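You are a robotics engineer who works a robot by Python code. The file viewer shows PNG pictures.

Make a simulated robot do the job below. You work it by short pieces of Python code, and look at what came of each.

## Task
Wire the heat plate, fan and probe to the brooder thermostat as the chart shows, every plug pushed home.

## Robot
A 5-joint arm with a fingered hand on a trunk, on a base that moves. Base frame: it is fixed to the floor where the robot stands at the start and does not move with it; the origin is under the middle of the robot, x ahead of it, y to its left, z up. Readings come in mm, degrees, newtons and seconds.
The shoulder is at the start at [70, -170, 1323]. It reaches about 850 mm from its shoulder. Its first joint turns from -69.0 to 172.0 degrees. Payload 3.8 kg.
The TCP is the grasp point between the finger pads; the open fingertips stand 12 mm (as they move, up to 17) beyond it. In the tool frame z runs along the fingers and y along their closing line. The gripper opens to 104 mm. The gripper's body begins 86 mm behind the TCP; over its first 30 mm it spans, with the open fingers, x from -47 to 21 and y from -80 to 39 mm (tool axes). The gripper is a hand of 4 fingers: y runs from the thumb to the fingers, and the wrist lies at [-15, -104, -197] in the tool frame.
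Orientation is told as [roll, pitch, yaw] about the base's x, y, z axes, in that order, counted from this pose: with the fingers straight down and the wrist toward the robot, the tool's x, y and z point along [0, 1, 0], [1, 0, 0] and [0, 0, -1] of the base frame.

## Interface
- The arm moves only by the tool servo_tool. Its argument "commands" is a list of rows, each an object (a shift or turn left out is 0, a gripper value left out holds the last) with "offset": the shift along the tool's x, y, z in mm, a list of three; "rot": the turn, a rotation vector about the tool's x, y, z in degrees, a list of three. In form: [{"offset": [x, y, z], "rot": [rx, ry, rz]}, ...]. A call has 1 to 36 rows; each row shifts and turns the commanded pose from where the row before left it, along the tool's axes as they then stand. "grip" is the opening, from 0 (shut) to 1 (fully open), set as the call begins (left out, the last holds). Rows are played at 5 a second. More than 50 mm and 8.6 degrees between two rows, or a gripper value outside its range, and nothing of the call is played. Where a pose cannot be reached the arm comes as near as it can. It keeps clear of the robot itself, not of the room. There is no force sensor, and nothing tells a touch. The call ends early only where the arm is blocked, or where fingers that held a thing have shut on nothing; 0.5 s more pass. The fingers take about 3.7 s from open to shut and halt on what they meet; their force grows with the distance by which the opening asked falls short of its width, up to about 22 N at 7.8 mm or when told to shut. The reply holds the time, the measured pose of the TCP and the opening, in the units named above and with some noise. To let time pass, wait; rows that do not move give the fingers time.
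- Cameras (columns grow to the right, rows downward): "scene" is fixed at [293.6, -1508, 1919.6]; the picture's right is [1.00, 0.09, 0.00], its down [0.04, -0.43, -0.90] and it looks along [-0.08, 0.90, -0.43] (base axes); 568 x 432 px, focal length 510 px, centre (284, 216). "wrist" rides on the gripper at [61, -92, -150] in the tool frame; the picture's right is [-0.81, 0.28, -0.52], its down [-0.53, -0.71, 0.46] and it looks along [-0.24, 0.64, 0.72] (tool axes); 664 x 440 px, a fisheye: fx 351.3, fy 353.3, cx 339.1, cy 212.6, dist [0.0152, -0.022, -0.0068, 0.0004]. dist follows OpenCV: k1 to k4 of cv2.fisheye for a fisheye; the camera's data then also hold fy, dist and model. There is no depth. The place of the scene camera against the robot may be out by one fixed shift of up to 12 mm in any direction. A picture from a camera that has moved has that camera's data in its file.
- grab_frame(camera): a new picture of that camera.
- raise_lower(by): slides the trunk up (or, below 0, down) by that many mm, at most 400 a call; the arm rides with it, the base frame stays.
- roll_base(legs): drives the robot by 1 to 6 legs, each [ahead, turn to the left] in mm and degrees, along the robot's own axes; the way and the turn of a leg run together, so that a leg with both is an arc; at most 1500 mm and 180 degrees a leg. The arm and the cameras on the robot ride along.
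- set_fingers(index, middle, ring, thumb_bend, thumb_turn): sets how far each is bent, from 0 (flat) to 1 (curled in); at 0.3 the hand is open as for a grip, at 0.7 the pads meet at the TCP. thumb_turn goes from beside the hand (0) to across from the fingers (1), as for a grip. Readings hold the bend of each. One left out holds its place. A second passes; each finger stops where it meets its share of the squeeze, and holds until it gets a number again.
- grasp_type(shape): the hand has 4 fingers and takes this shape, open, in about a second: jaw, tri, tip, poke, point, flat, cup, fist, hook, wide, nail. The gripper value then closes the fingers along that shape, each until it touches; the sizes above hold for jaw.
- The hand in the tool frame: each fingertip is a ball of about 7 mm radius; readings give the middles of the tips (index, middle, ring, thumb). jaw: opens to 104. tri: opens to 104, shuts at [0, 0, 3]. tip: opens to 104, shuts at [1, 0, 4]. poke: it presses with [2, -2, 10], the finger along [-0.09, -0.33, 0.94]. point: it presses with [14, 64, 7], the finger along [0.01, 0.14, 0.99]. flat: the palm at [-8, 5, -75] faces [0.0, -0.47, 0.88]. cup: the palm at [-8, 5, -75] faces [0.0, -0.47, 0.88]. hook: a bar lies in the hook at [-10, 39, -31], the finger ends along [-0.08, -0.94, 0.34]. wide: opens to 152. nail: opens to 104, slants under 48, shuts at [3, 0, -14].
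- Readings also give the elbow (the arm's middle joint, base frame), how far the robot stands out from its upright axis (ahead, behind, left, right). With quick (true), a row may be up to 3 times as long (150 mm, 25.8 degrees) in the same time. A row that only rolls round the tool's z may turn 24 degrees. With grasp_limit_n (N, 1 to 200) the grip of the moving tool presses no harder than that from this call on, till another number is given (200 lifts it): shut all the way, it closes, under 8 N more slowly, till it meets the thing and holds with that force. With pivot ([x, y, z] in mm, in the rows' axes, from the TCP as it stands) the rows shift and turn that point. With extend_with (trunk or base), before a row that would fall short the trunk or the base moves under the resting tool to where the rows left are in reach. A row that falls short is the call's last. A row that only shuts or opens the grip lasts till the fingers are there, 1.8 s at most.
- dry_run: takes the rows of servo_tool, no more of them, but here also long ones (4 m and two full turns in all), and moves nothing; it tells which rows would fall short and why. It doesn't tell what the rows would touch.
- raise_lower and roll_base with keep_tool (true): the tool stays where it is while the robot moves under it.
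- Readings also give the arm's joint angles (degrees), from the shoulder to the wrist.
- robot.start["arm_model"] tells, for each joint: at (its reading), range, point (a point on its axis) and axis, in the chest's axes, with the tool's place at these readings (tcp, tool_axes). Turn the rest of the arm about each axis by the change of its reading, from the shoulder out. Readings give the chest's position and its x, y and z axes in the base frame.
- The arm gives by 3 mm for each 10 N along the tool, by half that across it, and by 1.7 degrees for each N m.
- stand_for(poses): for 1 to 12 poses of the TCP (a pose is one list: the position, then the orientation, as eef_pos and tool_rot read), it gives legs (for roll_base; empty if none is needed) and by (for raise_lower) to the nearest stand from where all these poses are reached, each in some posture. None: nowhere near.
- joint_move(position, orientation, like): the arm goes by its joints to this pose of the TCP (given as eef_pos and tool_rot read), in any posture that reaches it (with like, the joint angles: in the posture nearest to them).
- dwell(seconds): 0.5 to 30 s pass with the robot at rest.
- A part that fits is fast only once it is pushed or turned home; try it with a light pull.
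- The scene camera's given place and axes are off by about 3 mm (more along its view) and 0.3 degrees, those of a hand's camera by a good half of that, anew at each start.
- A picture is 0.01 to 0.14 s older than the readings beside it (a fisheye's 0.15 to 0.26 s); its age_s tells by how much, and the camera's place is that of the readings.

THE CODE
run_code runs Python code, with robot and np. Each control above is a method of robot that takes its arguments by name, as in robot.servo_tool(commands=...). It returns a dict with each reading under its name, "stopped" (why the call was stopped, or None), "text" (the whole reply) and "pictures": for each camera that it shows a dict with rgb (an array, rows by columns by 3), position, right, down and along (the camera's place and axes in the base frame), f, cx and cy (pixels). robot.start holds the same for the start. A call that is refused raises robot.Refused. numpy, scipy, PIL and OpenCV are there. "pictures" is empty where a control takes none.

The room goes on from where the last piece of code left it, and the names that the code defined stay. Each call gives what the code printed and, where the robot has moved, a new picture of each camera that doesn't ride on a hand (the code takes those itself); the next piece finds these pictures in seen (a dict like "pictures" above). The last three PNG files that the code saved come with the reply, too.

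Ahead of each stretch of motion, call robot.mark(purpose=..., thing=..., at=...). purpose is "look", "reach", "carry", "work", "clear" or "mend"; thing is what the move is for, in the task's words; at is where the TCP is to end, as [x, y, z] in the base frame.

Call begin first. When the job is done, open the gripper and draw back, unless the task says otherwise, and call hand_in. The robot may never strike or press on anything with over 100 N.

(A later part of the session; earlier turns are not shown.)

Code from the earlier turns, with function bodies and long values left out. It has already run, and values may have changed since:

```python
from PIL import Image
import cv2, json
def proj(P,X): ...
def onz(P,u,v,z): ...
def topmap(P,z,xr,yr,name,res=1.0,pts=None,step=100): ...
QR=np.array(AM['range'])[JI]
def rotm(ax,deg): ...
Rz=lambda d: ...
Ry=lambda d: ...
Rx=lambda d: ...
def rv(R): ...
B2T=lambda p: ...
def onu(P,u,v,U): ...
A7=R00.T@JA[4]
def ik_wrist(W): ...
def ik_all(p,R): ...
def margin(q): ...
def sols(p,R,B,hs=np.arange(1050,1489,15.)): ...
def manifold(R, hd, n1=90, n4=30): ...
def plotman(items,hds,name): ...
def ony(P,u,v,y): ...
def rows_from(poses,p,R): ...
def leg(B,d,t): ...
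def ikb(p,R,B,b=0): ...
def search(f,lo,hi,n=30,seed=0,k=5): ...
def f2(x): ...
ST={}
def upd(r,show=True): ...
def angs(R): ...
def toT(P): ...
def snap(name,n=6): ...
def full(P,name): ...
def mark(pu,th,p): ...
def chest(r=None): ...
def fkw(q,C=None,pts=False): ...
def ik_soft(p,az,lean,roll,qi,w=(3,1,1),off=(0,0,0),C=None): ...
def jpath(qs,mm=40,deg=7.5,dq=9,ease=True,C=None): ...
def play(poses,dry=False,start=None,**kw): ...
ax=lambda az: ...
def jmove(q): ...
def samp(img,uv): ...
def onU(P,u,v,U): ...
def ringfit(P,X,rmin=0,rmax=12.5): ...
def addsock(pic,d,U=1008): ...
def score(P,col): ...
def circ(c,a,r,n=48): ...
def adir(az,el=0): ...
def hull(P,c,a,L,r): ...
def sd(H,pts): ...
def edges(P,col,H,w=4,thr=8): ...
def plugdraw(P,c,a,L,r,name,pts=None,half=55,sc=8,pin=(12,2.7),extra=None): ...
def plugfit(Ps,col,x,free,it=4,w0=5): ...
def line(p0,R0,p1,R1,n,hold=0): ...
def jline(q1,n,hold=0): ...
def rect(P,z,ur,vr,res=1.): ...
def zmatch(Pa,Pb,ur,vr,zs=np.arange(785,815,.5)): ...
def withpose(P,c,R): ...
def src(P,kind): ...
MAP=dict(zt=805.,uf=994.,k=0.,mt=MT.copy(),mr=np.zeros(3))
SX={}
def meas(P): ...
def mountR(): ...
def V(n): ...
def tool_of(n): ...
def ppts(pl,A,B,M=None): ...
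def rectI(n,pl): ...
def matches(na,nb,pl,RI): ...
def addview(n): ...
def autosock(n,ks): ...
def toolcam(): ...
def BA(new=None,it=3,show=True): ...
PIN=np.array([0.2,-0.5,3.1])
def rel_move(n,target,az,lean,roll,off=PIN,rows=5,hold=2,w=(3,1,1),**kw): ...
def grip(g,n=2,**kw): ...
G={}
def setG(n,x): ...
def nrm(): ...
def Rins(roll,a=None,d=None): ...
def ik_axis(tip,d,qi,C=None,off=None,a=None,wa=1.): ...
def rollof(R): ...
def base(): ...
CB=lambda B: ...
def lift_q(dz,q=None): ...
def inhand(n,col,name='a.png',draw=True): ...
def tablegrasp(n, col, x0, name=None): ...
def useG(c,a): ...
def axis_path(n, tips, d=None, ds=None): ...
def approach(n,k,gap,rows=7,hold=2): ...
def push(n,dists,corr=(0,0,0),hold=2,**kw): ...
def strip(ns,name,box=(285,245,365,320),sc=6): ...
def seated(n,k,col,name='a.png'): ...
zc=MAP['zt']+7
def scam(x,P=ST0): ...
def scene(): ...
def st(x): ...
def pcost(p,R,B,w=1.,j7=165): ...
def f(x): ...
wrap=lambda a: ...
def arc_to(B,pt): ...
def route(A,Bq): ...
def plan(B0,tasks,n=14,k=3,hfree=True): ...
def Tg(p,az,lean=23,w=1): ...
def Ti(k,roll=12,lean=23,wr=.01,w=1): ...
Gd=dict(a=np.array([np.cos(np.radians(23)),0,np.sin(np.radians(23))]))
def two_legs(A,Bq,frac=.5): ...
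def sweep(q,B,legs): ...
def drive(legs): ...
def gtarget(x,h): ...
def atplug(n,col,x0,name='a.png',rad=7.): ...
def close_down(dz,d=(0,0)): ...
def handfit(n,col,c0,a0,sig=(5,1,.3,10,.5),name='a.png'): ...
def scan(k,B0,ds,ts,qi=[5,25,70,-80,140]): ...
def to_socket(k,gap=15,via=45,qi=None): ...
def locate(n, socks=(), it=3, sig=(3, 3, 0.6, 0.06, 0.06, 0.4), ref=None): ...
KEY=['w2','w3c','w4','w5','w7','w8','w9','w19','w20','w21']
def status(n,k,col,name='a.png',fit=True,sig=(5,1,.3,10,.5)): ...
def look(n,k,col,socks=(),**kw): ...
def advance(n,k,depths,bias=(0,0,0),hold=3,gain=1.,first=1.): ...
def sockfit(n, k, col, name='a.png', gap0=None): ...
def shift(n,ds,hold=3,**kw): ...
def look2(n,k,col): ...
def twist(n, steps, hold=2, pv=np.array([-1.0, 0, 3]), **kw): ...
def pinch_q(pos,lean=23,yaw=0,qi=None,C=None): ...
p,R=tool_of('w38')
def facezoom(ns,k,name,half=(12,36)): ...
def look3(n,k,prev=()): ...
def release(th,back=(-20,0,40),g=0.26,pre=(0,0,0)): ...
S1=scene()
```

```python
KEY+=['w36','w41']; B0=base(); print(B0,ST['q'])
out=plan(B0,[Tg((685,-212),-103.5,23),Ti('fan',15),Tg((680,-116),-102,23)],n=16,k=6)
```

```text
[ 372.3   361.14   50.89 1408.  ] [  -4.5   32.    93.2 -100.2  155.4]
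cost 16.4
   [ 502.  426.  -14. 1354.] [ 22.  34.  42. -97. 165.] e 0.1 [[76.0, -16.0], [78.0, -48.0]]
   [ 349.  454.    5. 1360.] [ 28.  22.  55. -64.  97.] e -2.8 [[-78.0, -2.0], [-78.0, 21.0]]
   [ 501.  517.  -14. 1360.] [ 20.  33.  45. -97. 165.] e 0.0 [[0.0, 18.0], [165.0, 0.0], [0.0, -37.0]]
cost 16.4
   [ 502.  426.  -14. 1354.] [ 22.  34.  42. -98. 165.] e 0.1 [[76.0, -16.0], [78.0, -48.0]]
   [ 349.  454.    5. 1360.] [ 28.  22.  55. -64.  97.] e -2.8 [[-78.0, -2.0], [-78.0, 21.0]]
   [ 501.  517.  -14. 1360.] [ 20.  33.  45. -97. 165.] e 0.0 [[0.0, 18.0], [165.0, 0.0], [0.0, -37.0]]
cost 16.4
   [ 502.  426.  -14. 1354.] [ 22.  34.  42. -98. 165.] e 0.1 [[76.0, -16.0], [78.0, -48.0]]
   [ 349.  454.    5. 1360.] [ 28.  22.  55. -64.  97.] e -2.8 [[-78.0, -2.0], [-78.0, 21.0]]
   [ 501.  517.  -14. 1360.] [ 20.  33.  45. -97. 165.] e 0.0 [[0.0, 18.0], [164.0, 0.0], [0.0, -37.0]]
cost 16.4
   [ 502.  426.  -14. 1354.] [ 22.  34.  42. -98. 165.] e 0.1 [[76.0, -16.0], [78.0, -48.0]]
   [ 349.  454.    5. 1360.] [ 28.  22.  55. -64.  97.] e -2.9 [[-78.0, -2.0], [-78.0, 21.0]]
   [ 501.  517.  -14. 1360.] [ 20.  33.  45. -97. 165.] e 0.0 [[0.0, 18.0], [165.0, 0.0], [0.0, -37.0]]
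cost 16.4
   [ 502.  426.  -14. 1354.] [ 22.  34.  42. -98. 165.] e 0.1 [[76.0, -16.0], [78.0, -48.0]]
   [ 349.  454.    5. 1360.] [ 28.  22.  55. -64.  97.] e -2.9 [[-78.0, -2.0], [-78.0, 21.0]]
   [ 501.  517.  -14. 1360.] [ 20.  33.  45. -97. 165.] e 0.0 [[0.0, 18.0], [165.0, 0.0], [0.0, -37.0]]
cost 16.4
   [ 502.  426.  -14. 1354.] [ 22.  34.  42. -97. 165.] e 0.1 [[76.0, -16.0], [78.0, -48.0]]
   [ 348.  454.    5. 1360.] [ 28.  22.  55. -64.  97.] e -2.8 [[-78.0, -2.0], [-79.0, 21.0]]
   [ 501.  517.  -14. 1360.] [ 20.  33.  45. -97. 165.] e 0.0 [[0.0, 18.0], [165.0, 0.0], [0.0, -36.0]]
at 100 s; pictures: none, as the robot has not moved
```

```python
bp=np.array([685,-212,809.5])
for h in (1408,1360):
  for d in (140,170,200):
    for t in (-60,-64,-68,-72):
        A=leg(B0,d,t); A[3]=h; C=CB(leg(A,-10,0)); q=ik_soft(bp,-104.5,23,1,[20,30,45,-97,165],C=C,w=(3,.7,1.5),off=PIN); p,R=fkw(q,C)
        a=Gd['a']; qi,e=ik_axis(SX['fan']+20*nrm(),nrm(),[10,25,70,-70,90],C,off=Gd['tip'],a=a)
        print(h,d,t,A.round(),q.round(),angs(R).round(1),round(np.linalg.norm(p+R@PIN-bp),1),'| fan',qi.round(),round(e,1),round(rollof(fkw(qi,C)[1])))
```

```text
1408 140 -60 [ 497.  409.   -9. 1408.] [ 29.  33.  17. -80. 168.] [-104.4   22.     2.5] 0.0 | fan [ 13.  10.  75. -68.  92.] 0.0 25
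1408 140 -64 [ 498.  404.  -13. 1408.] [ 30.  30.  22. -83. 166.] [-104.4   18.9    4. ] 0.1 | fan [ 16.   6.  72. -68.  88.] 0.0 28
1408 140 -68 [ 499.  399.  -17. 1408.] [ 31.  28.  24. -84. 162.] [-104.4   15.5    5.8] 0.1 | fan [ 18.   3.  69. -67.  85.] 0.0 30
1408 140 -72 [ 499.  395.  -21. 1408.] [ 33.  26.  25. -84. 159.] [-104.5   12.     7.8] 0.1 | fan [ 21.  -1.  65. -67.  82.] 0.0 33
1408 170 -60 [ 524.  419.   -9. 1408.] [ 27.  34.  17. -80. 168.] [-104.5   23.2    0.7] 0.0 | fan [  8.  12.  81. -68.  93.] 0.0 23
1408 170 -64 [ 525.  413.  -13. 1408.] [ 26.  32.  25. -84. 166.] [-104.5   20.8    2.3] 0.0 | fan [ 11.   8.  78. -69.  89.] 0.0 26
1408 170 -68 [ 526.  408.  -17. 1408.] [ 28.  29.  27. -85. 163.] [-104.5   17.2    4. ] 0.1 | fan [ 14.   4.  76. -69.  85.] 0.0 29
1408 170 -72 [ 526.  402.  -21. 1408.] [ 30.  27.  28. -86. 159.] [-104.5   13.5    5.8] 0.1 | fan [ 16.   1.  72. -69.  81.] 0.0 31
1408 200 -60 [ 551.  429.   -9. 1408.] [ 33.  36.   3. -72. 163.] [-104.7   20.4    0.3] 0.0 | fan [  4.  14.  86. -69.  94.] 0.0 22
1408 200 -64 [ 552.  423.  -13. 1408.] [ 22.  33.  28. -84. 167.] [-104.5   23.1    0.9] 0.0 | fan [  7.  10.  84. -69.  89.] 0.0 24
1408 200 -68 [ 553.  416.  -17. 1408.] [ 24.  31.  31. -86. 164.] [-104.5   19.5    2.5] 0.0 | fan [  9.   6.  81. -69.  85.] 0.0 27
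1408 200 -72 [ 553.  409.  -21. 1408.] [ 26.  29.  32. -87. 160.] [-104.5   15.5    4.2] 0.1 | fan [ 12.   2.  79. -70.  81.] 0.0 30
1360 140 -60 [ 497.  409.   -9. 1360.] [ 19.  34.  41. -99. 171.] [-104.4   26.6   -1.5] 0.0 | fan [ 12.  11.  86. -77.  92.] 0.0 24
1360 140 -64 [ 498.  404.  -13. 1360.] [  21.   32.   44. -100.  168.] [-104.5   23.1    1. ] 0.0 | fan [ 15.   7.  83. -77.  88.] 0.0 27
1360 140 -68 [ 499.  399.  -17. 1360.] [  25.   30.   44. -100.  164.] [-104.6   18.2    2.5] 0.0 | fan [ 18.   3.  79. -77.  85.] 0.0 30
1360 140 -72 [ 499.  395.  -21. 1360.] [  28.   27.   43. -100.  159.] [-104.6   13.4    4.2] 0.0 | fan [ 20.  -1.  76. -77.  82.] 0.0 33
1360 170 -60 [ 524.  419.   -9. 1360.] [ 17.  35.  42. -99. 171.] [-104.3   28.2   -3.4] 0.1 | fan [  8.  13.  91. -78.  93.] 0.0 22
1360 170 -64 [ 525.  413.  -13. 1360.] [  17.   33.   48. -100.  170.] [-104.5   26.2    0.2] 0.0 | fan [ 11.   9.  88. -78.  89.] 0.0 25
1360 170 -68 [ 526.  408.  -17. 1360.] [  20.   31.   48. -101.  165.] [-104.5   21.1    1.5] 0.0 | fan [ 13.   5.  86. -78.  85.] 0.0 28
1360 170 -72 [ 526.  402.  -21. 1360.] [  24.   29.   47. -101.  160.] [-104.6   16.1    3.1] 0.0 | fan [ 16.   1.  82. -78.  81.] 0.0 31
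1360 200 -60 [ 551.  429.   -9. 1360.] [ 14.  37.  42. -98. 171.] [-104.3   29.8   -5.2] 0.1 | fan [  3.  15.  96. -78.  94.] 0.0 20
1360 200 -64 [ 552.  423.  -13. 1360.] [  13.   35.   49. -100.  171.] [-104.4   28.5   -1.1] 0.0 | fan [  6.  11.  94. -78.  89.] 0.0 23
1360 200 -68 [ 553.  416.  -17. 1360.] [  16.   33.   51. -101.  167.] [-104.5   24.1    0.7] 0.0 | fan [  9.   6.  91. -79.  85.] 0.0 26
1360 200 -72 [ 553.  409.  -21. 1360.] [  19.   30.   51. -101.  162.] [-104.5   19.     2.2] 0.0 | fan [ 11.   2.  88. -79.  81.] 0.0 29
at 100 s; pictures: none, as the robot has not moved
```

```python
L=[(165,-66)]; sweep(ST['q'],B0,[(55,-22)]*3)
mark('reach','blue lead, other plug',bp)
drive(L); upd(robot.raise_lower(by=-45))
qg=ik_soft(bp,-105,23,1,[20,30,45,-97,165],w=(3,.7,1.5),off=PIN); print(qg,angs(fkw(qg)[1]))
qa=ik_soft(bp+[0,0,26],*angs(fkw(qg)[1]),qg,w=(3,1,1),off=PIN); print(qa,angs(fkw(qa)[1]))
Q,ps=jpath([ST['q'],qa],mm=25); print([p.round().tolist() for p,R in ps]); play(ps,dry=True,start=fkw(ST['q']))
```

```text
hand sweep [[970.0, 276.0, 895.0], [966.0, 214.0, 895.0], [955.0, 153.0, 895.0], [936.0, 94.0, 895.0], [910.0, 37.0, 895.0], [877.0, -15.0, 895.0], [837.0, -63.0, 895.0], [791.0, -105.0, 895.0], [741.0, -142.0, 895.0]] end [ 520.8  409.1  -15.1 1408. ]
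None base [ 521.58  408.44  -14.84 1407.6 ] tilt [-0.77  0.19]
t 104.9 stop None | p [ 733.51 -138.3   854.8 ] az/lean/roll [-70.7  24.8  11.7] 
  q [  -4.5   32.    93.4 -100.5  155.5] B [ 502.48  411.99  -14.79 1361.1 ] w 27.3 tips [[0.2, 21.0, 4.4], [-9.3, -3.8, -48.2], [-24.7, -7.0, -56.1], [-0.1, -21.8, 2.0]] [0.59, 0.93, 0.95, 0.6, 1.0]
[ 20.68  31.83  43.91 -99.18 166.99] [-105.01   22.3     1.21]
[  18.85   32.97   51.08 -105.77  166.83] [-104.98   23.38   -0.18]
[[729.0, -150.0, 850.0], [721.0, -171.0, 843.0], [712.0, -189.0, 839.0], [702.0, -201.0, 837.0], [691.0, -209.0, 837.0], [685.0, -211.0, 838.0]]
6 would fall short: row 5 (row 5: the arm can't take that pose from this posture; short by 8.0 mm and 4.0 degrees; no clear posture reaches the last pose from here; with extend_with the robot looks for a place from which the rows are in reach)
fingertips at the last pose, as now bent (base frame): [[697.0, 28.0, 833.0], [720.0, 59.0, 877.0], [722.0, 77.0, 878.0], [740.0, 32.0, 834.0]]
at 105 s; pictures: scene
```

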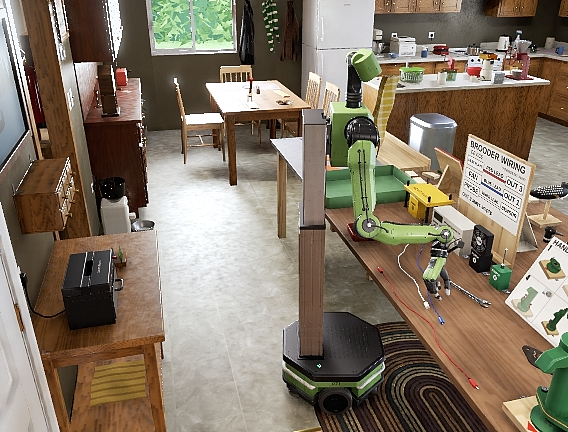

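```python
upd(robot.dwell(seconds=.5),False); P=snap('w42'); locate('w42',(),it=5,sig=(1,1,.6,.06,.06,.1)); full(P,'b.png')
x,E,e=plugfit([V('w42')],'b',[684.4,-216.5,MAP['zt']+7,-103.5,0,28,7],[0,1,3,6]); print(x); plugdraw(V('w42'),x[:3],adir(x[3]),28,x[6],'a.png',E[0],pin=(10,2)); xb=x
p,R=tool_of('w42'); s0=fkw(ST['q']); sh=s0[0]-p
qg=ik_soft(gtarget(xb,8.5)+sh,xb[3]-1,23,1,[20,30,45,-97,165],w=(3,.7,1.5),off=PIN); print(qg,angs(fkw(qg)[1]))
qa=ik_soft(gtarget(xb,30)+sh,*angs(fkw(qg)[1]),qg,w=(3,1,1),off=PIN)
for dq in (8,6,4):
    Q,ps=jpath([ST['q'],qa],mm=22,dq=dq,ease=False); ps+=[fkw(qa+(qg-qa)*t) for t in (.3,.6,.85,1,1,1,1,1)]; play(ps,dry=True,start=s0)
```

```text
w42 tool [ 731.47 -138.28  853.92] [-70.63  24.85  11.69] vs readings [-1.13  0.17  0.1 ] [0.   0.01 0.04] nT/F 33 0 rms 0.25 sd [0.12 0.41 0.35] sock []
[ 684.21 -219.08  809.25 -103.37    0.     28.      6.91]
[ 20.96  32.05  43.48 -98.64 166.1 ] [-104.38   21.99    1.31]
14 would fall short: row 6 (row 6: the arm can't take that pose from this posture; short by 12.0 mm and 6.0 degrees; no clear posture reaches the last pose from here; with extend_with the robot looks for a place from which the rows are in reach)
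fingertips at the last pose, as now bent (base frame): [[699.0, 26.0, 807.0], [721.0, 56.0, 853.0], [722.0, 74.0, 854.0], [742.0, 30.0, 809.0]]
16 would fall short: row 8 (row 8: the arm can't take that pose from this posture; short by 10.0 mm and 4.0 degrees; no clear posture reaches the last pose from here; with extend_with the robot looks for a place from which the rows are in reach)
fingertips at the last pose, as now bent (base frame): [[699.0, 26.0, 807.0], [721.0, 56.0, 853.0], [722.0, 74.0, 854.0], [742.0, 30.0, 809.0]]
19 would fall short: row 10 (row 10: the arm can't take that pose from this posture; short by 7.0 mm and 3.0 degrees; no clear posture reaches the last pose from here; with extend_with the robot looks for a place from which the rows are in reach)
fingertips at the last pose, as now bent (base frame): [[700.0, 26.0, 807.0], [721.0, 56.0, 852.0], [722.0, 74.0, 854.0], [742.0, 30.0, 809.0]]
at 105 s; pictures: scene, b.png, a.png
```

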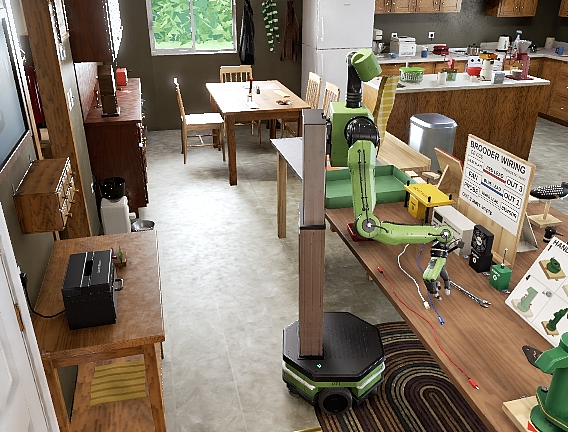

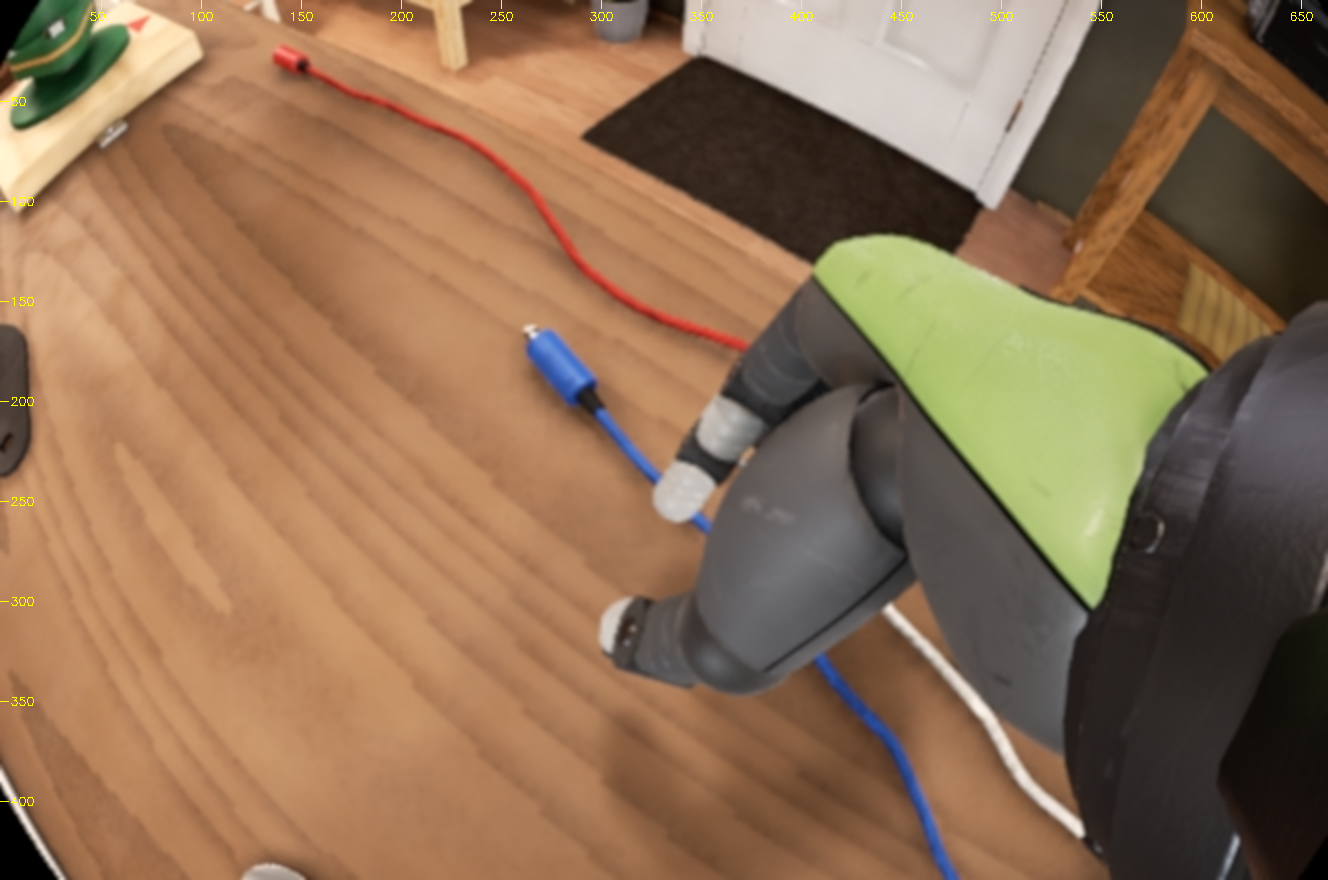

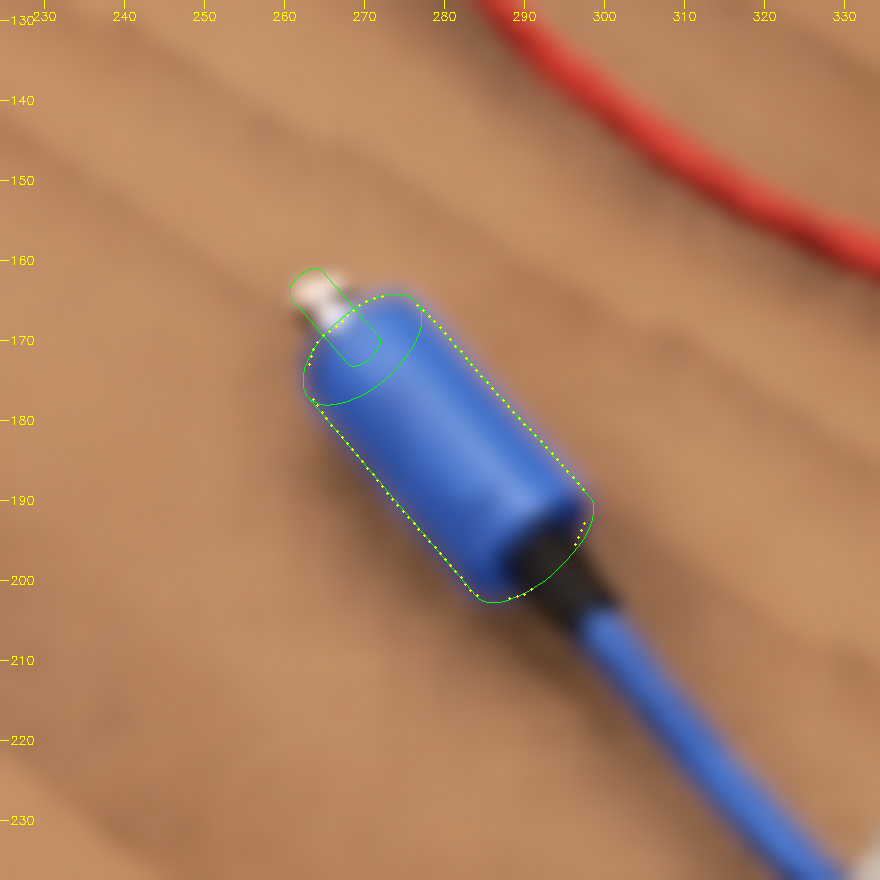

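```python
QR[3,0]=-103.
qa=ik_soft(gtarget(xb,29)+sh,*angs(fkw(qg)[1]),qg,w=(3,1,1),off=PIN); print(qa,angs(fkw(qa)[1]))
Q,ps=jpath([ST['q'],qa],mm=22,dq=8,ease=False); ps+=[fkw(qa+(qg-qa)*t) for t in (.25,.55,.8,1,1,1,1,1)]
print([(p+R@PIN).round().tolist() for p,R in ps])
if play(ps,start=s0): x=atplug('w43','b',xb)
```

```text
[  29.1    33.28   33.11 -102.    157.78] [-105.21   14.69   -4.23]
[[730.0, -160.0, 843.0], [726.0, -178.0, 837.0], [721.0, -193.0, 833.0], [714.0, -205.0, 830.0], [707.0, -213.0, 828.0], [700.0, -218.0, 828.0], [693.0, -218.0, 828.0], [686.0, -215.0, 830.0], [686.0, -216.0, 825.0], [686.0, -216.0, 819.0], [686.0, -216.0, 814.0], [686.0, -215.0, 810.0], [686.0, -215.0, 810.0], [686.0, -215.0, 810.0], [686.0, -215.0, 810.0], [686.0, -215.0, 810.0]]
16 would fall short: row 6, 8, 11 (row 6: the arm can't take that pose from this posture; short by 10.0 mm and 5.0 degrees; no clear posture reaches the last pose from here; with extend_with the robot looks for a place from which the rows are in reach)
fingertips at the last pose, as now bent (base frame): [[699.0, 26.0, 807.0], [721.0, 56.0, 853.0], [722.0, 74.0, 854.0], [742.0, 30.0, 809.0]]
at 105 s; pictures: scene
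```

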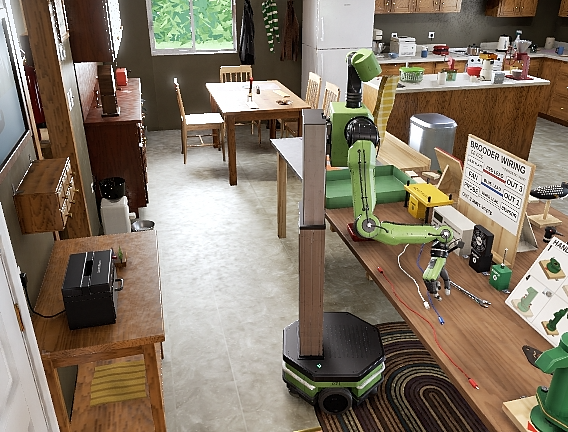

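```python
QR[3,0]=-113.
def cdir(q,C=None):
    c,Rc=C or chest(); n=Rc@Ry(-q[0])@Rx(-q[1])@np.array([0,1.,0]); a=fkw(q,C)[1]@A7; return np.cross(n,a)
def dr(ps,s0): return robot.dry_run(commands=rows_from(ps,*s0))['text'].split('\n')[0]
qa=ik_soft(gtarget(xb,29)+sh,*angs(fkw(qg)[1]),qg,w=(3,1,1),off=PIN)
Q,ps=jpath([ST['q'],qa],mm=22,dq=8,ease=False); Q=list(Q)+[qa+(qg-qa)*t for t in (.25,.55,.8,1,1)]
for o in (-2,-1.5,-1,-.6,-.3,-.15,0,.15,.3,.6,1,1.5,2):
    print(o,dr([(fkw(q)[0],rotm(cdir(q),o)@fkw(q)[1]) for q in Q],s0)[:150])
```

```text
-2 would fall short: row 1, 5 (row 1: the arm can't take that pose from this posture; short by 12.0 mm and 3.0 degrees; no clear posture reaches the last
-1.5 would fall short: row 1, 5 (row 1: the arm can't take that pose from this posture; short by 11.0 mm and 3.0 degrees; no clear posture reaches the last
-1 would fall short: row 1, 5 (row 1: the arm can't take that pose from this posture; short by 11.0 mm and 3.0 degrees; no clear posture reaches the last
-0.6 would fall short: row 3, 8 (row 3: the arm can't take that pose from this posture; short by 10.0 mm and 3.0 degrees; no clear posture reaches the last
-0.3 would fall short: row 5 (row 5: the arm can't take that pose from this posture; short by 13.0 mm and 6.0 degrees; no clear posture reaches the last po
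-0.15 would fall short: row 5 (row 5: the arm can't take that pose from this posture; short by 7.0 mm and 3.0 degrees; no clear posture reaches the last pos
0 would fall short: row 6 (row 6: the arm can't take that pose from this posture; short by 12.0 mm and 6.0 degrees; no clear posture reaches the last po
0.15 would fall short: row 6 (row 6: the arm can't take that pose from this posture; short by 7.0 mm and 3.0 degrees; no clear posture reaches the last pos
0.3 would fall short: row 10 (row 10: the arm can't take that pose from this posture; short by 4.0 mm and 1.0 degrees; no clear posture reaches the last p
0.6 every row is in reach
1 every row is in reach
1.5 would fall short: row 1, 6 (row 1: the arm can't take that pose from this posture; short by 10.0 mm and 3.0 degrees; another posture of the arm reache
2 would fall short: row 1, 6 (row 1: the arm can't take that pose from this posture; short by 10.0 mm and 3.0 degrees; another posture of the arm reache
at 105 s; pictures: scene
```

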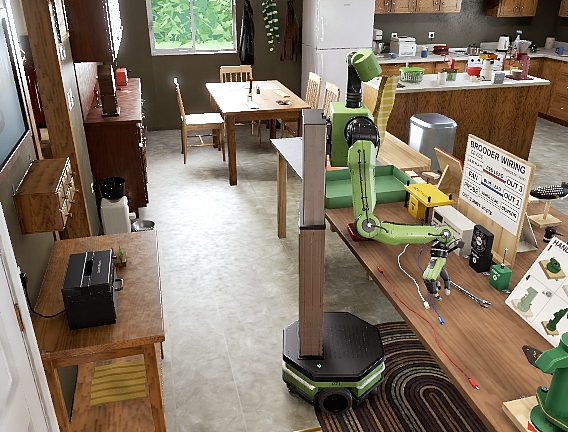

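```python
def play(poses,dry=False,start=None,**kw):
    p,R=start or fkw(ST['q']); c,Rc=chest(); cd=[cdir(ik_all(Rc.T@(a-c),Rc.T@b)[0][1]) for a,b in poses]
    d=np.cumsum([np.linalg.norm(b[0]-a[0])+3*np.linalg.norm(rv(a[1].T@b[1]))+1e-9 for a,b in zip([(p,R)]+poses,poses)]); d=np.minimum(1,d/d[-1]*2)
    for o in (0,.3,-.3,.6,-.6,.9,-.9):
        rows=rows_from([(a,rotm(k/np.linalg.norm(k),o*f)@b) for (a,b),k,f in zip(poses,cd,d)],p,R); t=robot.dry_run(commands=rows)['text']
        if t.startswith('every row'): break
    if o: print('tilt used',o)
    if dry or not t.startswith('every row'): print(len(rows),t); return None
    r=upd(robot.servo_tool(commands=rows,**kw)); print('  err',ST['p']-poses[-1][0],rv(ST['R']@poses[-1][1].T)); return r
def atplug(n,col,x0,name='a.png',rad=7.):
    P=snap(n); locate(n,(),it=4,sig=(.8,.8,.6,.06,.06,.1)); p,R=tool_of(n)
    x,E,e=plugfit([V(n)],col,np.r_[x0[:2],MAP['zt']+7,x0[3],0,28+2*(rad-7),rad],[0,1,3,6],w0=4); print('plug',x,'tips rel',(p+ST['tips']@R.T-x[:3])[[0,3]]@Rz(x[3]))
    plugdraw(V(n),x[:3],adir(*x[3:5]),28,x[6],name,E[0],pin=(G.get('pin',10),2)); return x
KEY.append('w42')
Q,ps=jpath([ST['q'],qa],mm=22,dq=8)
if play(ps+[ps[-1]]*4,grip=.24): x=atplug('w43','b',xb)
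```

```text
tilt used 0.3
t 107.7 stop None | p [ 682.89 -207.09  835.8 ] az/lean/roll [-104.2   23.4   -0.3] 
  q [  17.5   32.7   52.6 -105.7  166.8] B [ 502.5   411.77  -14.79 1361.1 ] w 21.9 tips [[-0.3, 20.1, 3.5], [-8.5, -4.3, -46.7], [-24.7, -7.5, -55.3], [-1.3, -20.8, 2.5]] [0.59, 0.93, 0.95, 0.62, 1.0]
  err [-2.67  6.49  2.57] [-0.43  0.59  0.16]
w43 tool [ 680.79 -205.69  834.74] [-104.11   23.36   -0.28] vs readings [-2.04  0.65  0.06] [0.01 0.03 0.02] nT/F 35 0 rms 0.27 sd [0.14 0.21 0.25] sock []
plug [ 684.33 -219.33  809.25 -103.79    0.     28.      6.98] tips rel [[-11.41 -26.81  22.26]
 [-12.49  14.1   22.58]]
at 108 s; pictures: scene, a.png
```

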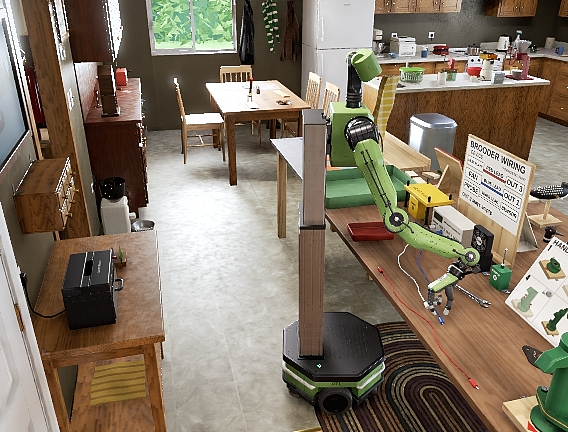

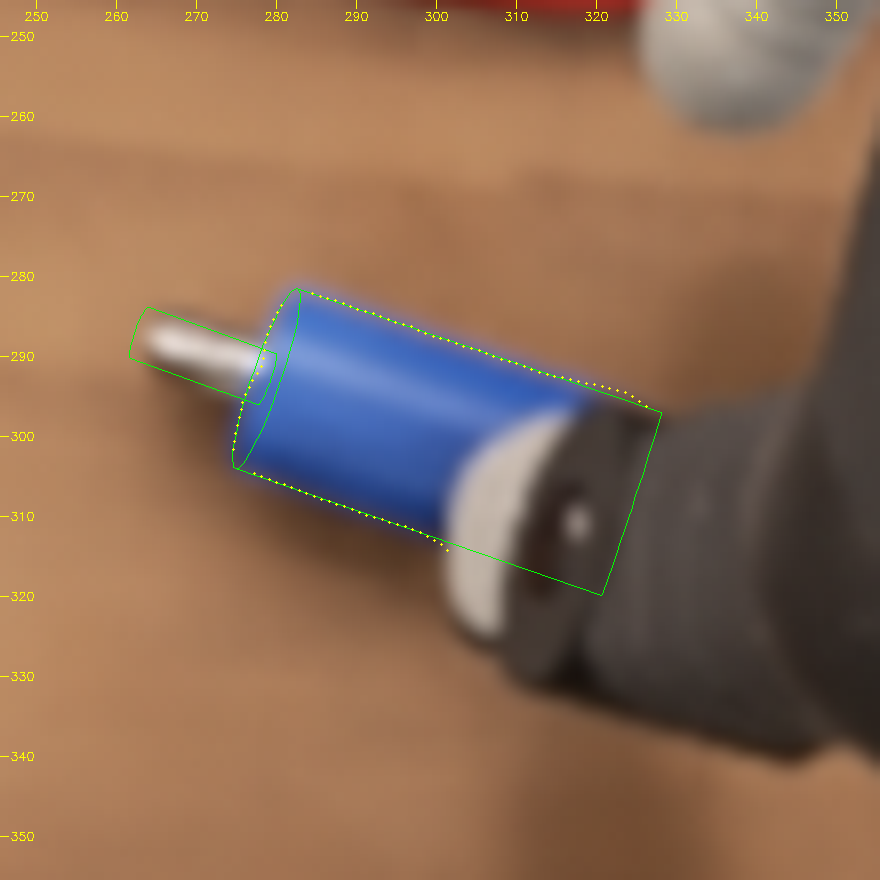

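```python
import re, ast
def cmd_tips(rows=({'offset':[0,0,0]},)):
    t=robot.dry_run(commands=list(rows))['text']; return np.array([B2T(x) for x in ast.literal_eval(re.search(r'\[\[.*\]\]',t).group(0))]),t.split('\n')[0]
T,t=cmd_tips(); print(t,T-(ST['p']+ST['tips']@ST['R'].T)); print(ST['r']['text'])
s0=fkw(ST['q'])
for o in (-1.5,-1,-.6,-.3,0,.3,.6,1,1.5): print(o,dr([(s0[0],rotm(cdir(ST['q']),o)@s0[1])],s0)[:120])
```

```text
every row is in reach [[ 5.78 -4.76 -4.57]
 [ 5.56 -5.29 -3.26]
 [ 5.22 -4.64 -3.7 ]
 [ 6.14 -4.9  -3.88]]
t: 107.7
eef_pos: [712.9, 31.5, 835.8]
tool_rot: [23.4, -0.3, -174.8]
gripper_width: 21.9
shape: tip
bend: [0.59, 0.93, 0.95, 0.62, 1.0]
fingertips: [[-0.3, 20.1, 3.5], [-8.5, -4.3, -46.7], [-24.7, -7.5, -55.3], [-1.3, -20.8, 2.5]]
joint angles: [17.5, 32.7, 0.0, 52.6, 0.0, -105.7, 166.8]
elbow: [564.8, 220.0, 1096.6]
joints allow a turn about the tool's z of: [0.0, 0.0]
trunk travel left (down, up): [-812.0, 128.0]
robot x, y, heading: [356.2, 558.5, 4.6]
stands out: [474.0, 275.0, 309.0, 563.0]
chest position: [337.2, 555.3, 1361.1]
chest axes: [[0.9967, 0.0803, 0.0139], [-0.0803, 0.9968, 0.0002], [-0.0138, -0.0013, 0.9999]]
-1.5 every row is in reach
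-1 every row is in reach
-0.6 every row is in reach
-0.3 every row is in reach
0 every row is in reach
0.3 every row is in reach
0.6 every row is in reach
1 every row is in reach
1.5 every row is in reach
at 108 s; pictures: scene
```

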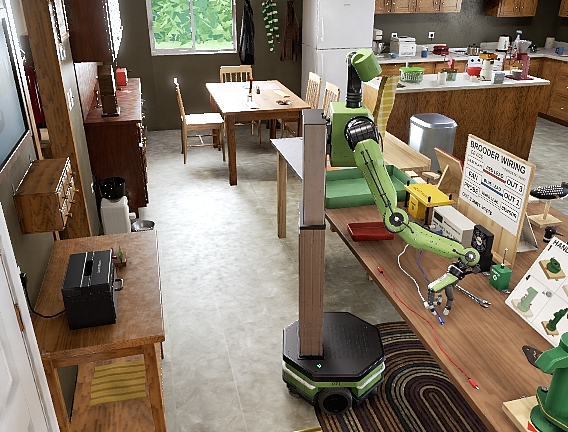

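```python
xb=x
rel_move('w43',gtarget(xb,14)-np.array([2.9,-2.5,-2]),xb[3]-1,22.5,1,rows=4,hold=4,w=(3,.7,1.5))
x=atplug('w44','b',xb); T,t=cmd_tips(); print('cmd - measured',(T-(ST['p']+ST['tips']@ST['R'].T)).mean(0))
```

```text
delta [  1.65  -4.99 -13.72] q [  19.66   32.27   46.86 -101.22  167.03] [-104.74   22.88    0.95]
t 109.4 stop None | p [ 685.09 -211.36  820.8 ] az/lean/roll [-104.8   23.     1. ] 
  q [  19.5   32.2   47.1 -101.3  167.3] B [ 502.5   411.77  -14.79 1361.1 ] w 21.9 tips [[-0.3, 20.1, 3.5], [-8.5, -4.3, -46.7], [-24.7, -7.5, -55.3], [-1.3, -20.8, 2.5]] [0.59, 0.93, 0.95, 0.62, 1.0]
  err [0.66 0.28 0.31] [-0.13 -0.02 -0.06]
w44 tool [ 682.51 -210.61  821.17] [-104.82   23.01    0.97] vs readings [-1.99  0.11  0.62] [-0.01  0.04 -0.01] nT/F 32 0 rms 0.25 sd [0.15 0.22 0.24] sock []
plug [ 684.31 -219.25  809.25 -103.31    0.     28.      6.89] tips rel [[ -7.43 -23.8    8.24]
 [ -7.67  17.11   9.47]]
cmd - measured [ 5.48 -5.38 -2.54]
at 109 s; pictures: scene, a.png
```

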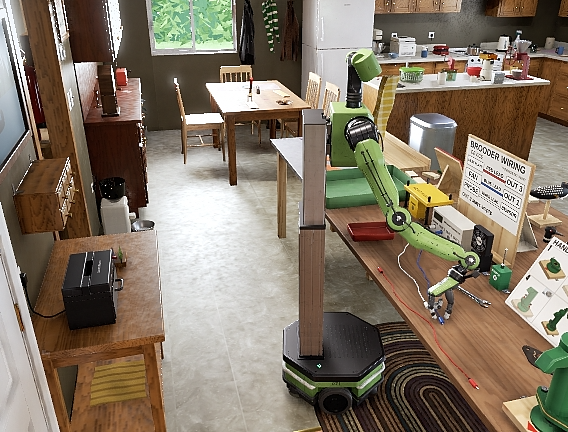

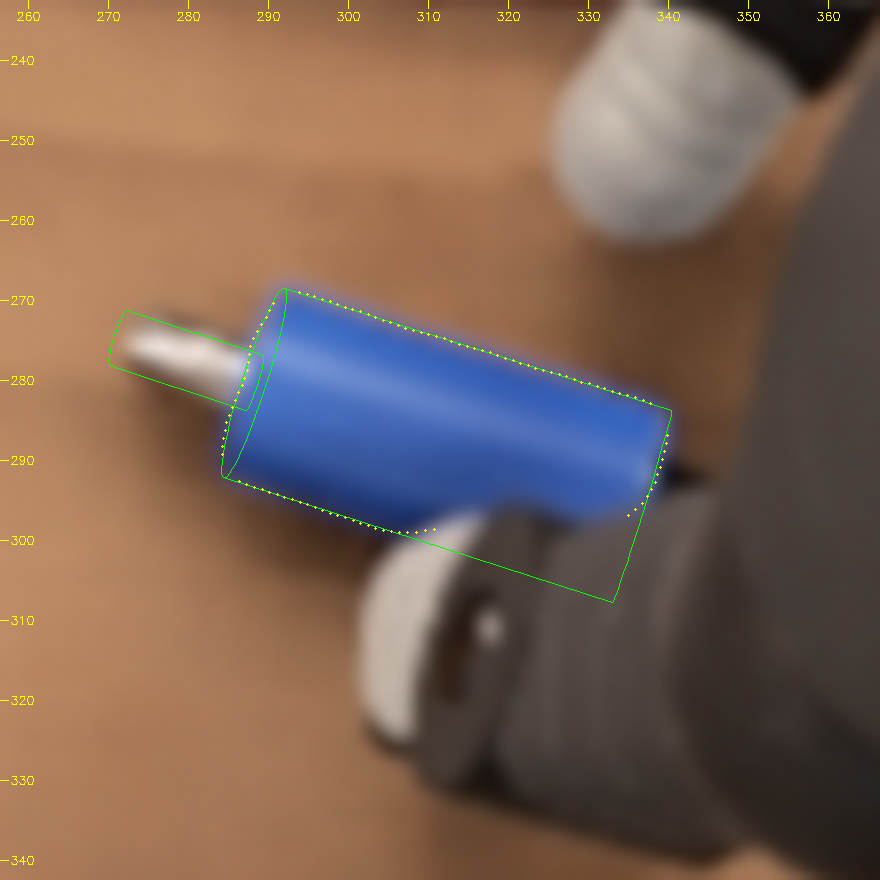

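```python
xb=x
def gtarget(x,h): t=x[:3]-5.5*adir(x[3]); t[2]=MAP['zt']+h; return t
rel_move('w44',gtarget(xb,7.3),xb[3]-1.5,22.5,1,rows=3,hold=3,w=(3,.7,1.5))
x=atplug('w45','b',xb,name='b.png')
p,R=tool_of('w45'); m=((p+ST['tips']@R.T-x[:3])[[0,3]]@Rz(x[3])).mean(0); print(m)
if abs(m[1])<1.5 and -8<m[0]<-3 and m[2]<2:
    close_down(float(np.clip(m[2]+1,0,2.5))); x=atplug('w46','b',x); tablegrasp('w46','b',x); useG(G['c0'],G['a0'])
```

```text
delta [ 2.89 -1.8  -8.86] q [ 21.8   31.85  42.13 -98.28 166.15] [-104.83   21.63    1.32]
t 110.7 stop None | p [ 687.63 -210.77  815.  ] az/lean/roll [-104.9   22.     1.1] 
  q [ 21.1  31.9  43.8 -99.6 166.5] B [ 502.6   411.73  -14.79 1361.1 ] w 21.9 tips [[-0.3, 20.1, 3.5], [-8.5, -4.3, -46.7], [-24.7, -7.5, -55.3], [-1.3, -20.8, 2.5]] [0.59, 0.93, 0.95, 0.62, 1.0]
  err [0.37 1.94 3.65] [-0.3   0.3  -0.08]
w45 tool [ 685.23 -210.73  815.32] [-104.91   22.03    1.08] vs readings [-1.46 -0.35  0.45] [-0.05  0.02 -0.01] nT/F 34 0 rms 0.32 sd [0.12 0.21 0.23] sock []
plug [ 684.3  -219.19  809.25 -102.88    0.     28.      6.96] tips rel [[ -8.13 -21.04   2.33]
 [ -7.98  19.87   3.65]]
[-8.06 -0.59  2.99]
at 111 s; pictures: scene, b.png
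```

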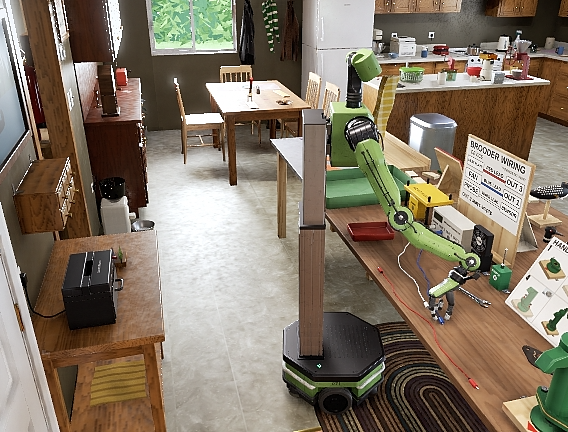

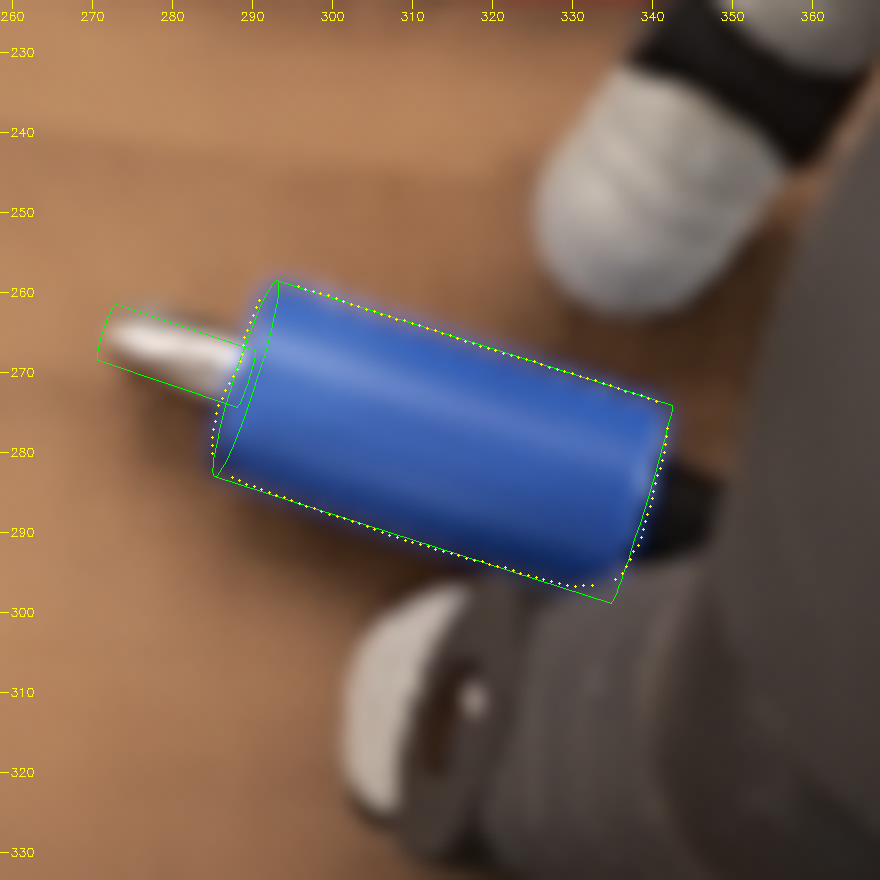

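```python
xb=x
rel_move('w45',gtarget(xb,6.0)+[.8,-.3,0],xb[3]-1.5,22,1,rows=2,hold=4,w=(3,.7,1.5))
x=atplug('w46','b',xb,name='b.png')
p,R=tool_of('w46'); m=((p+ST['tips']@R.T-x[:3])[[0,3]]@Rz(x[3])).mean(0); print(m)
if abs(m[1])<1.7 and -8<m[0]<-3 and m[2]<1.3:
    close_down(float(np.clip(m[2]+1,0,2.5))); x=atplug('w47','b',x); tablegrasp('w47','b',x); useG(G['c0'],G['a0'])
```

```text
delta [ 0.91 -1.95 -4.28] q [ 22.04  31.86  41.56 -97.91 165.45] [-104.41   21.19    1.17]
t 112.0 stop None | p [ 689.5  -212.38  812.6 ] az/lean/roll [-104.5   21.4    1.5] 
  q [ 22.1  31.9  41.7 -97.9 165.6] B [ 501.91  414.31  -14.79 1361.2 ] w 25.4 tips [[-0.5, 19.1, 4.0], [-8.5, -4.3, -46.7], [-24.7, -7.5, -55.3], [-0.1, -20.1, 2.7]] [0.6, 0.93, 0.95, 0.61, 1.0]
  err [2.11 0.62 2.37] [-0.29 -0.26 -0.09]
w46 tool [ 686.69 -212.17  812.62] [-104.48   21.41    1.43] vs readings [-1.73  0.1   0.22] [-0.    0.03 -0.02] nT/F 35 0 rms 0.23 sd [0.12 0.21 0.23] sock []
plug [ 684.34 -219.16  809.25 -103.11    0.     28.      6.98] tips rel [[ -6.8  -18.31  -1.01]
 [ -5.97  20.83   1.33]]
[-6.39  1.26  0.16]
t 113.5 stop None | p [ 687.41 -214.41  813.8 ] az/lean/roll [-104.2   21.3    1.4] 
  q [ 22.1  32.   41.7 -97.8 165.3] B [ 501.6   414.31  -14.8  1361.2 ] w 6.4 tips [[1.0, 11.0, 3.6], [-8.2, -4.2, -50.7], [-25.2, -7.2, -60.1], [-0.8, -11.5, 3.5]] [0.66, 0.96, 0.98, 0.67, 1.0]
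  err [-0.67 -2.57  2.97] [0.07 0.1  0.27]
w47 tool [ 685.54 -212.69  812.56] [-104.22   21.29    1.34] vs readings [-1.99  0.56 -0.12] [0.02 0.03 0.  ] nT/F 33 0 rms 0.24 sd [0.12 0.21 0.23] sock []
plug [ 684.7  -219.98  809.25 -101.63    0.     28.      6.89] tips rel [[ -5.57 -11.66   0.06]
 [ -6.26  10.9    0.03]]
w47 shift/yaw/pitch [ 0.11  0.07  0.   -0.26 -0.   -0.07] res 0.12 tip [28.   -2.04 14.52] yaw -2.9 lean 21.4
at 113 s; pictures: scene, b.png, a.png
```

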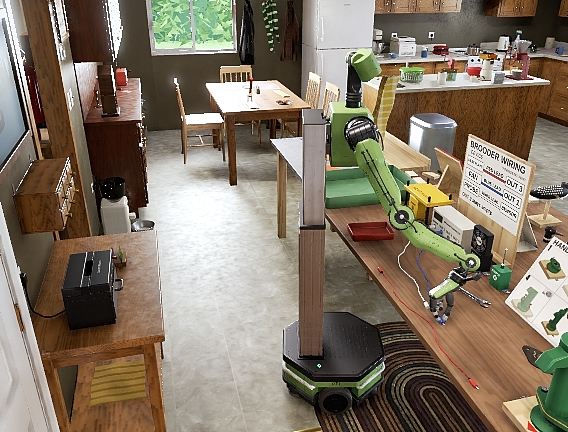

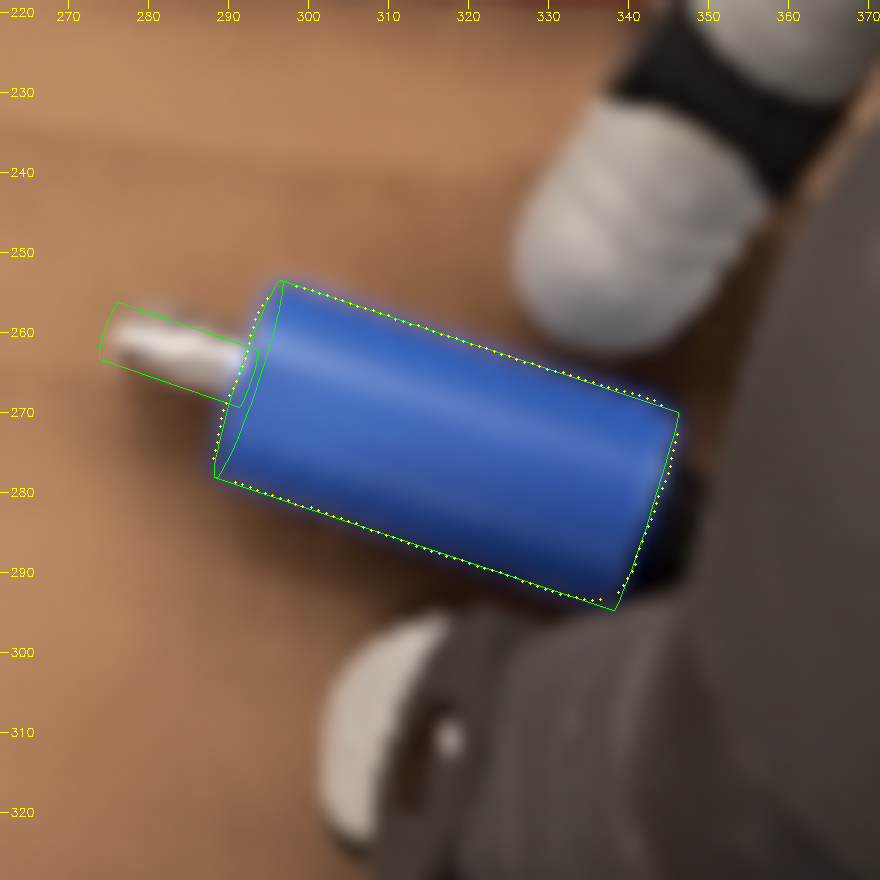

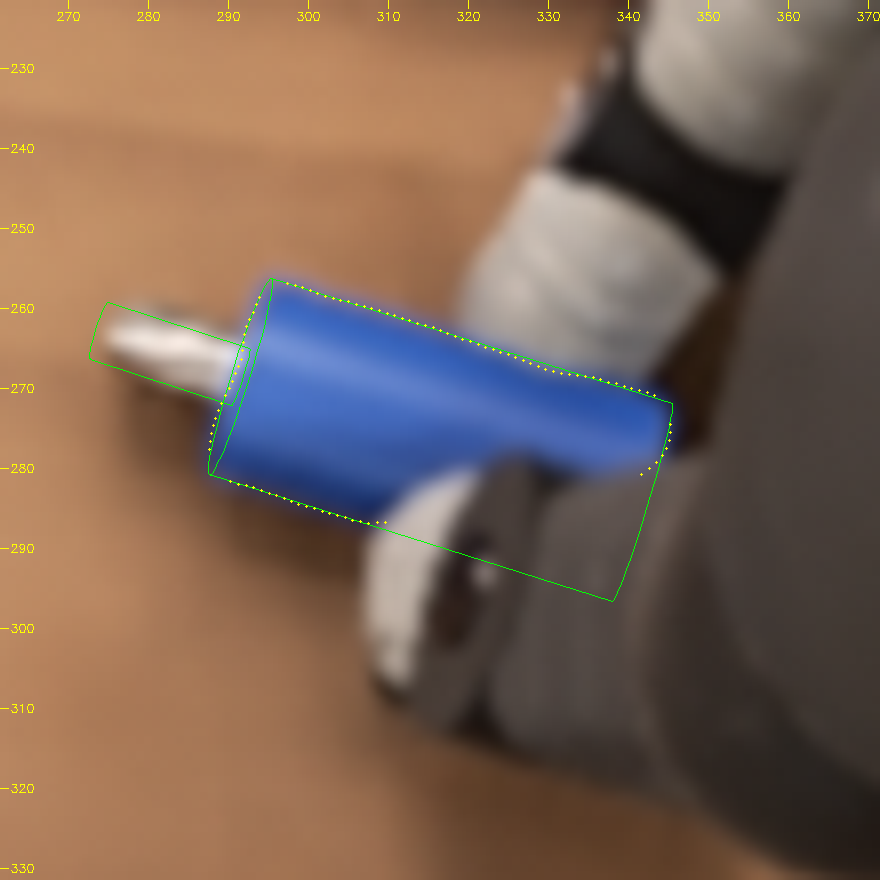

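```python
def cmd_off(): T,t=cmd_tips(); p,R=fkw(ST['q']); return (T-(p+ST['tips']@R.T)).mean(0)
def carry_path(k,mids,gap=20,via=55,qi=None,mm=32):
    qe,e=ik_axis(SX[k]-gap*nrm(),nrm(),qi); qv,e2=ik_axis(SX[k]-via*nrm()+[0,-6,9],adir(-5),qe); assert e<.2
    q1=lift_q(8); q2=lift_q([3,2,22]); qs=[q2]
    for f,pos in mids:
        qm=q2+(qv-q2)*f; qs.append(ik_soft(np.array(pos,float),*angs(fkw(qm)[1]),qm,w=(1,1,1)))
    Q,ps=jpath(qs+[qv,qe],deg=8,dq=9,mm=mm); ps=[fkw(q1),fkw(q2)]+ps
    print('qe',qe,'roll',rollof(fkw(qe)[1]),'min margin',min(margin(q) for q in Q))
    for p,R in ps[::2]: print((p+R@G['tip']).round(),angs(R).round())
    return ps
ps=carry_path('fan',[(.5,(820,-105,880))],qi=[10,9,88,-78,88]); off=cmd_off(); print(off)
ps=[(p-off*min(1,i/(len(ps)*.6)),R) for i,(p,R) in enumerate(ps)]
play(ps+[ps[-1]]*4,dry=True)
```

```text
qe [  8.35   8.12  91.28 -82.45  88.63] roll 26.675974818413742 min margin 4.613914901190483
[ 682. -244.  817.] [-104.   22.    1.]
[ 700. -240.  838.] [-101.   21.    1.]
[ 757. -220.  857.] [-87.  17.   5.]
[ 804. -184.  869.] [-73.  14.   8.]
[ 836. -136.  872.] [-59.  10.  11.]
[862. -81. 862.] [-46.   8.  15.]
[894. -22. 853.] [-32.  10.  21.]
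[926.  36. 852.] [-17.  16.  25.]
[967.  78. 853.] [-3. 21. 27.]
[ 7.41 -8.33 -6.88]
22 every row is in reach
fingertips at the last pose, as now bent (base frame): [[875.0, 376.0, 841.0], [852.0, 360.0, 891.0], [833.0, 356.0, 895.0], [869.0, 394.0, 851.0]]
at 113 s; pictures: scene
```

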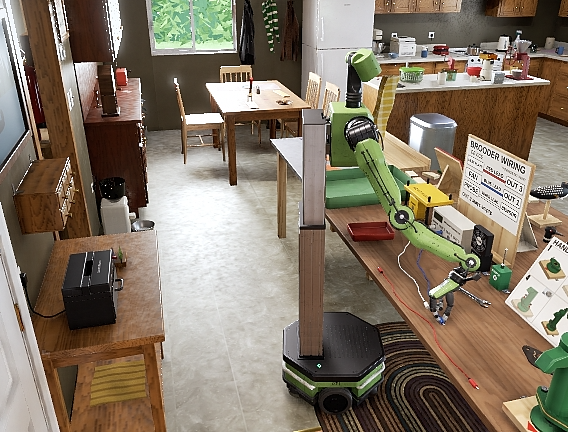

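```python
mark('carry','blue lead plug to the fan',SX['fan']-nrm()*18)
play(ps+[ps[-1]]*4)
P=look('w48','fan','b',['fan']); full(P,'b.png'); print(cmd_off())
```

```text
t 118.8 stop None | p [948.4  70.9 848.2] az/lean/roll [-2.9 19.6 26.7] 
  q [  8.4   8.2  91.  -82.4  88.6] B [ 503.19  412.8   -14.79 1361.9 ] w 6.3 tips [[2.2, 11.8, 5.7], [-8.3, -3.6, -59.7], [-24.1, -3.9, -66.2], [-0.8, -11.5, 3.5]] [0.65, 1.0, 1.0, 0.67, 1.0]
  err [  7.54 -10.09  -8.68] [0.07 0.28 0.08]
w48 tool [948.08  71.5  848.31] [-2.93 19.66 26.69] vs readings [-0.71  0.71 -0.06] [ 0.01 -0.   -0.02] nT/F 109 30 rms 0.39 sd [0.04 0.07 0.12] sock [-0.23 -0.11 -0.06]
w48 shift/yaw/pitch [ 0.54 -0.33 -0.   -0.93  0.01  0.17] res 0.06 tip [28.46 -2.88 14.68] yaw -3.8 lean 21.3
tip - socket [-19.67  -0.54  -1.44] axis az/el 1.2 0.2
[-0.07  1.4  -0.24]
at 119 s; pictures: scene, a.png, b.png
```

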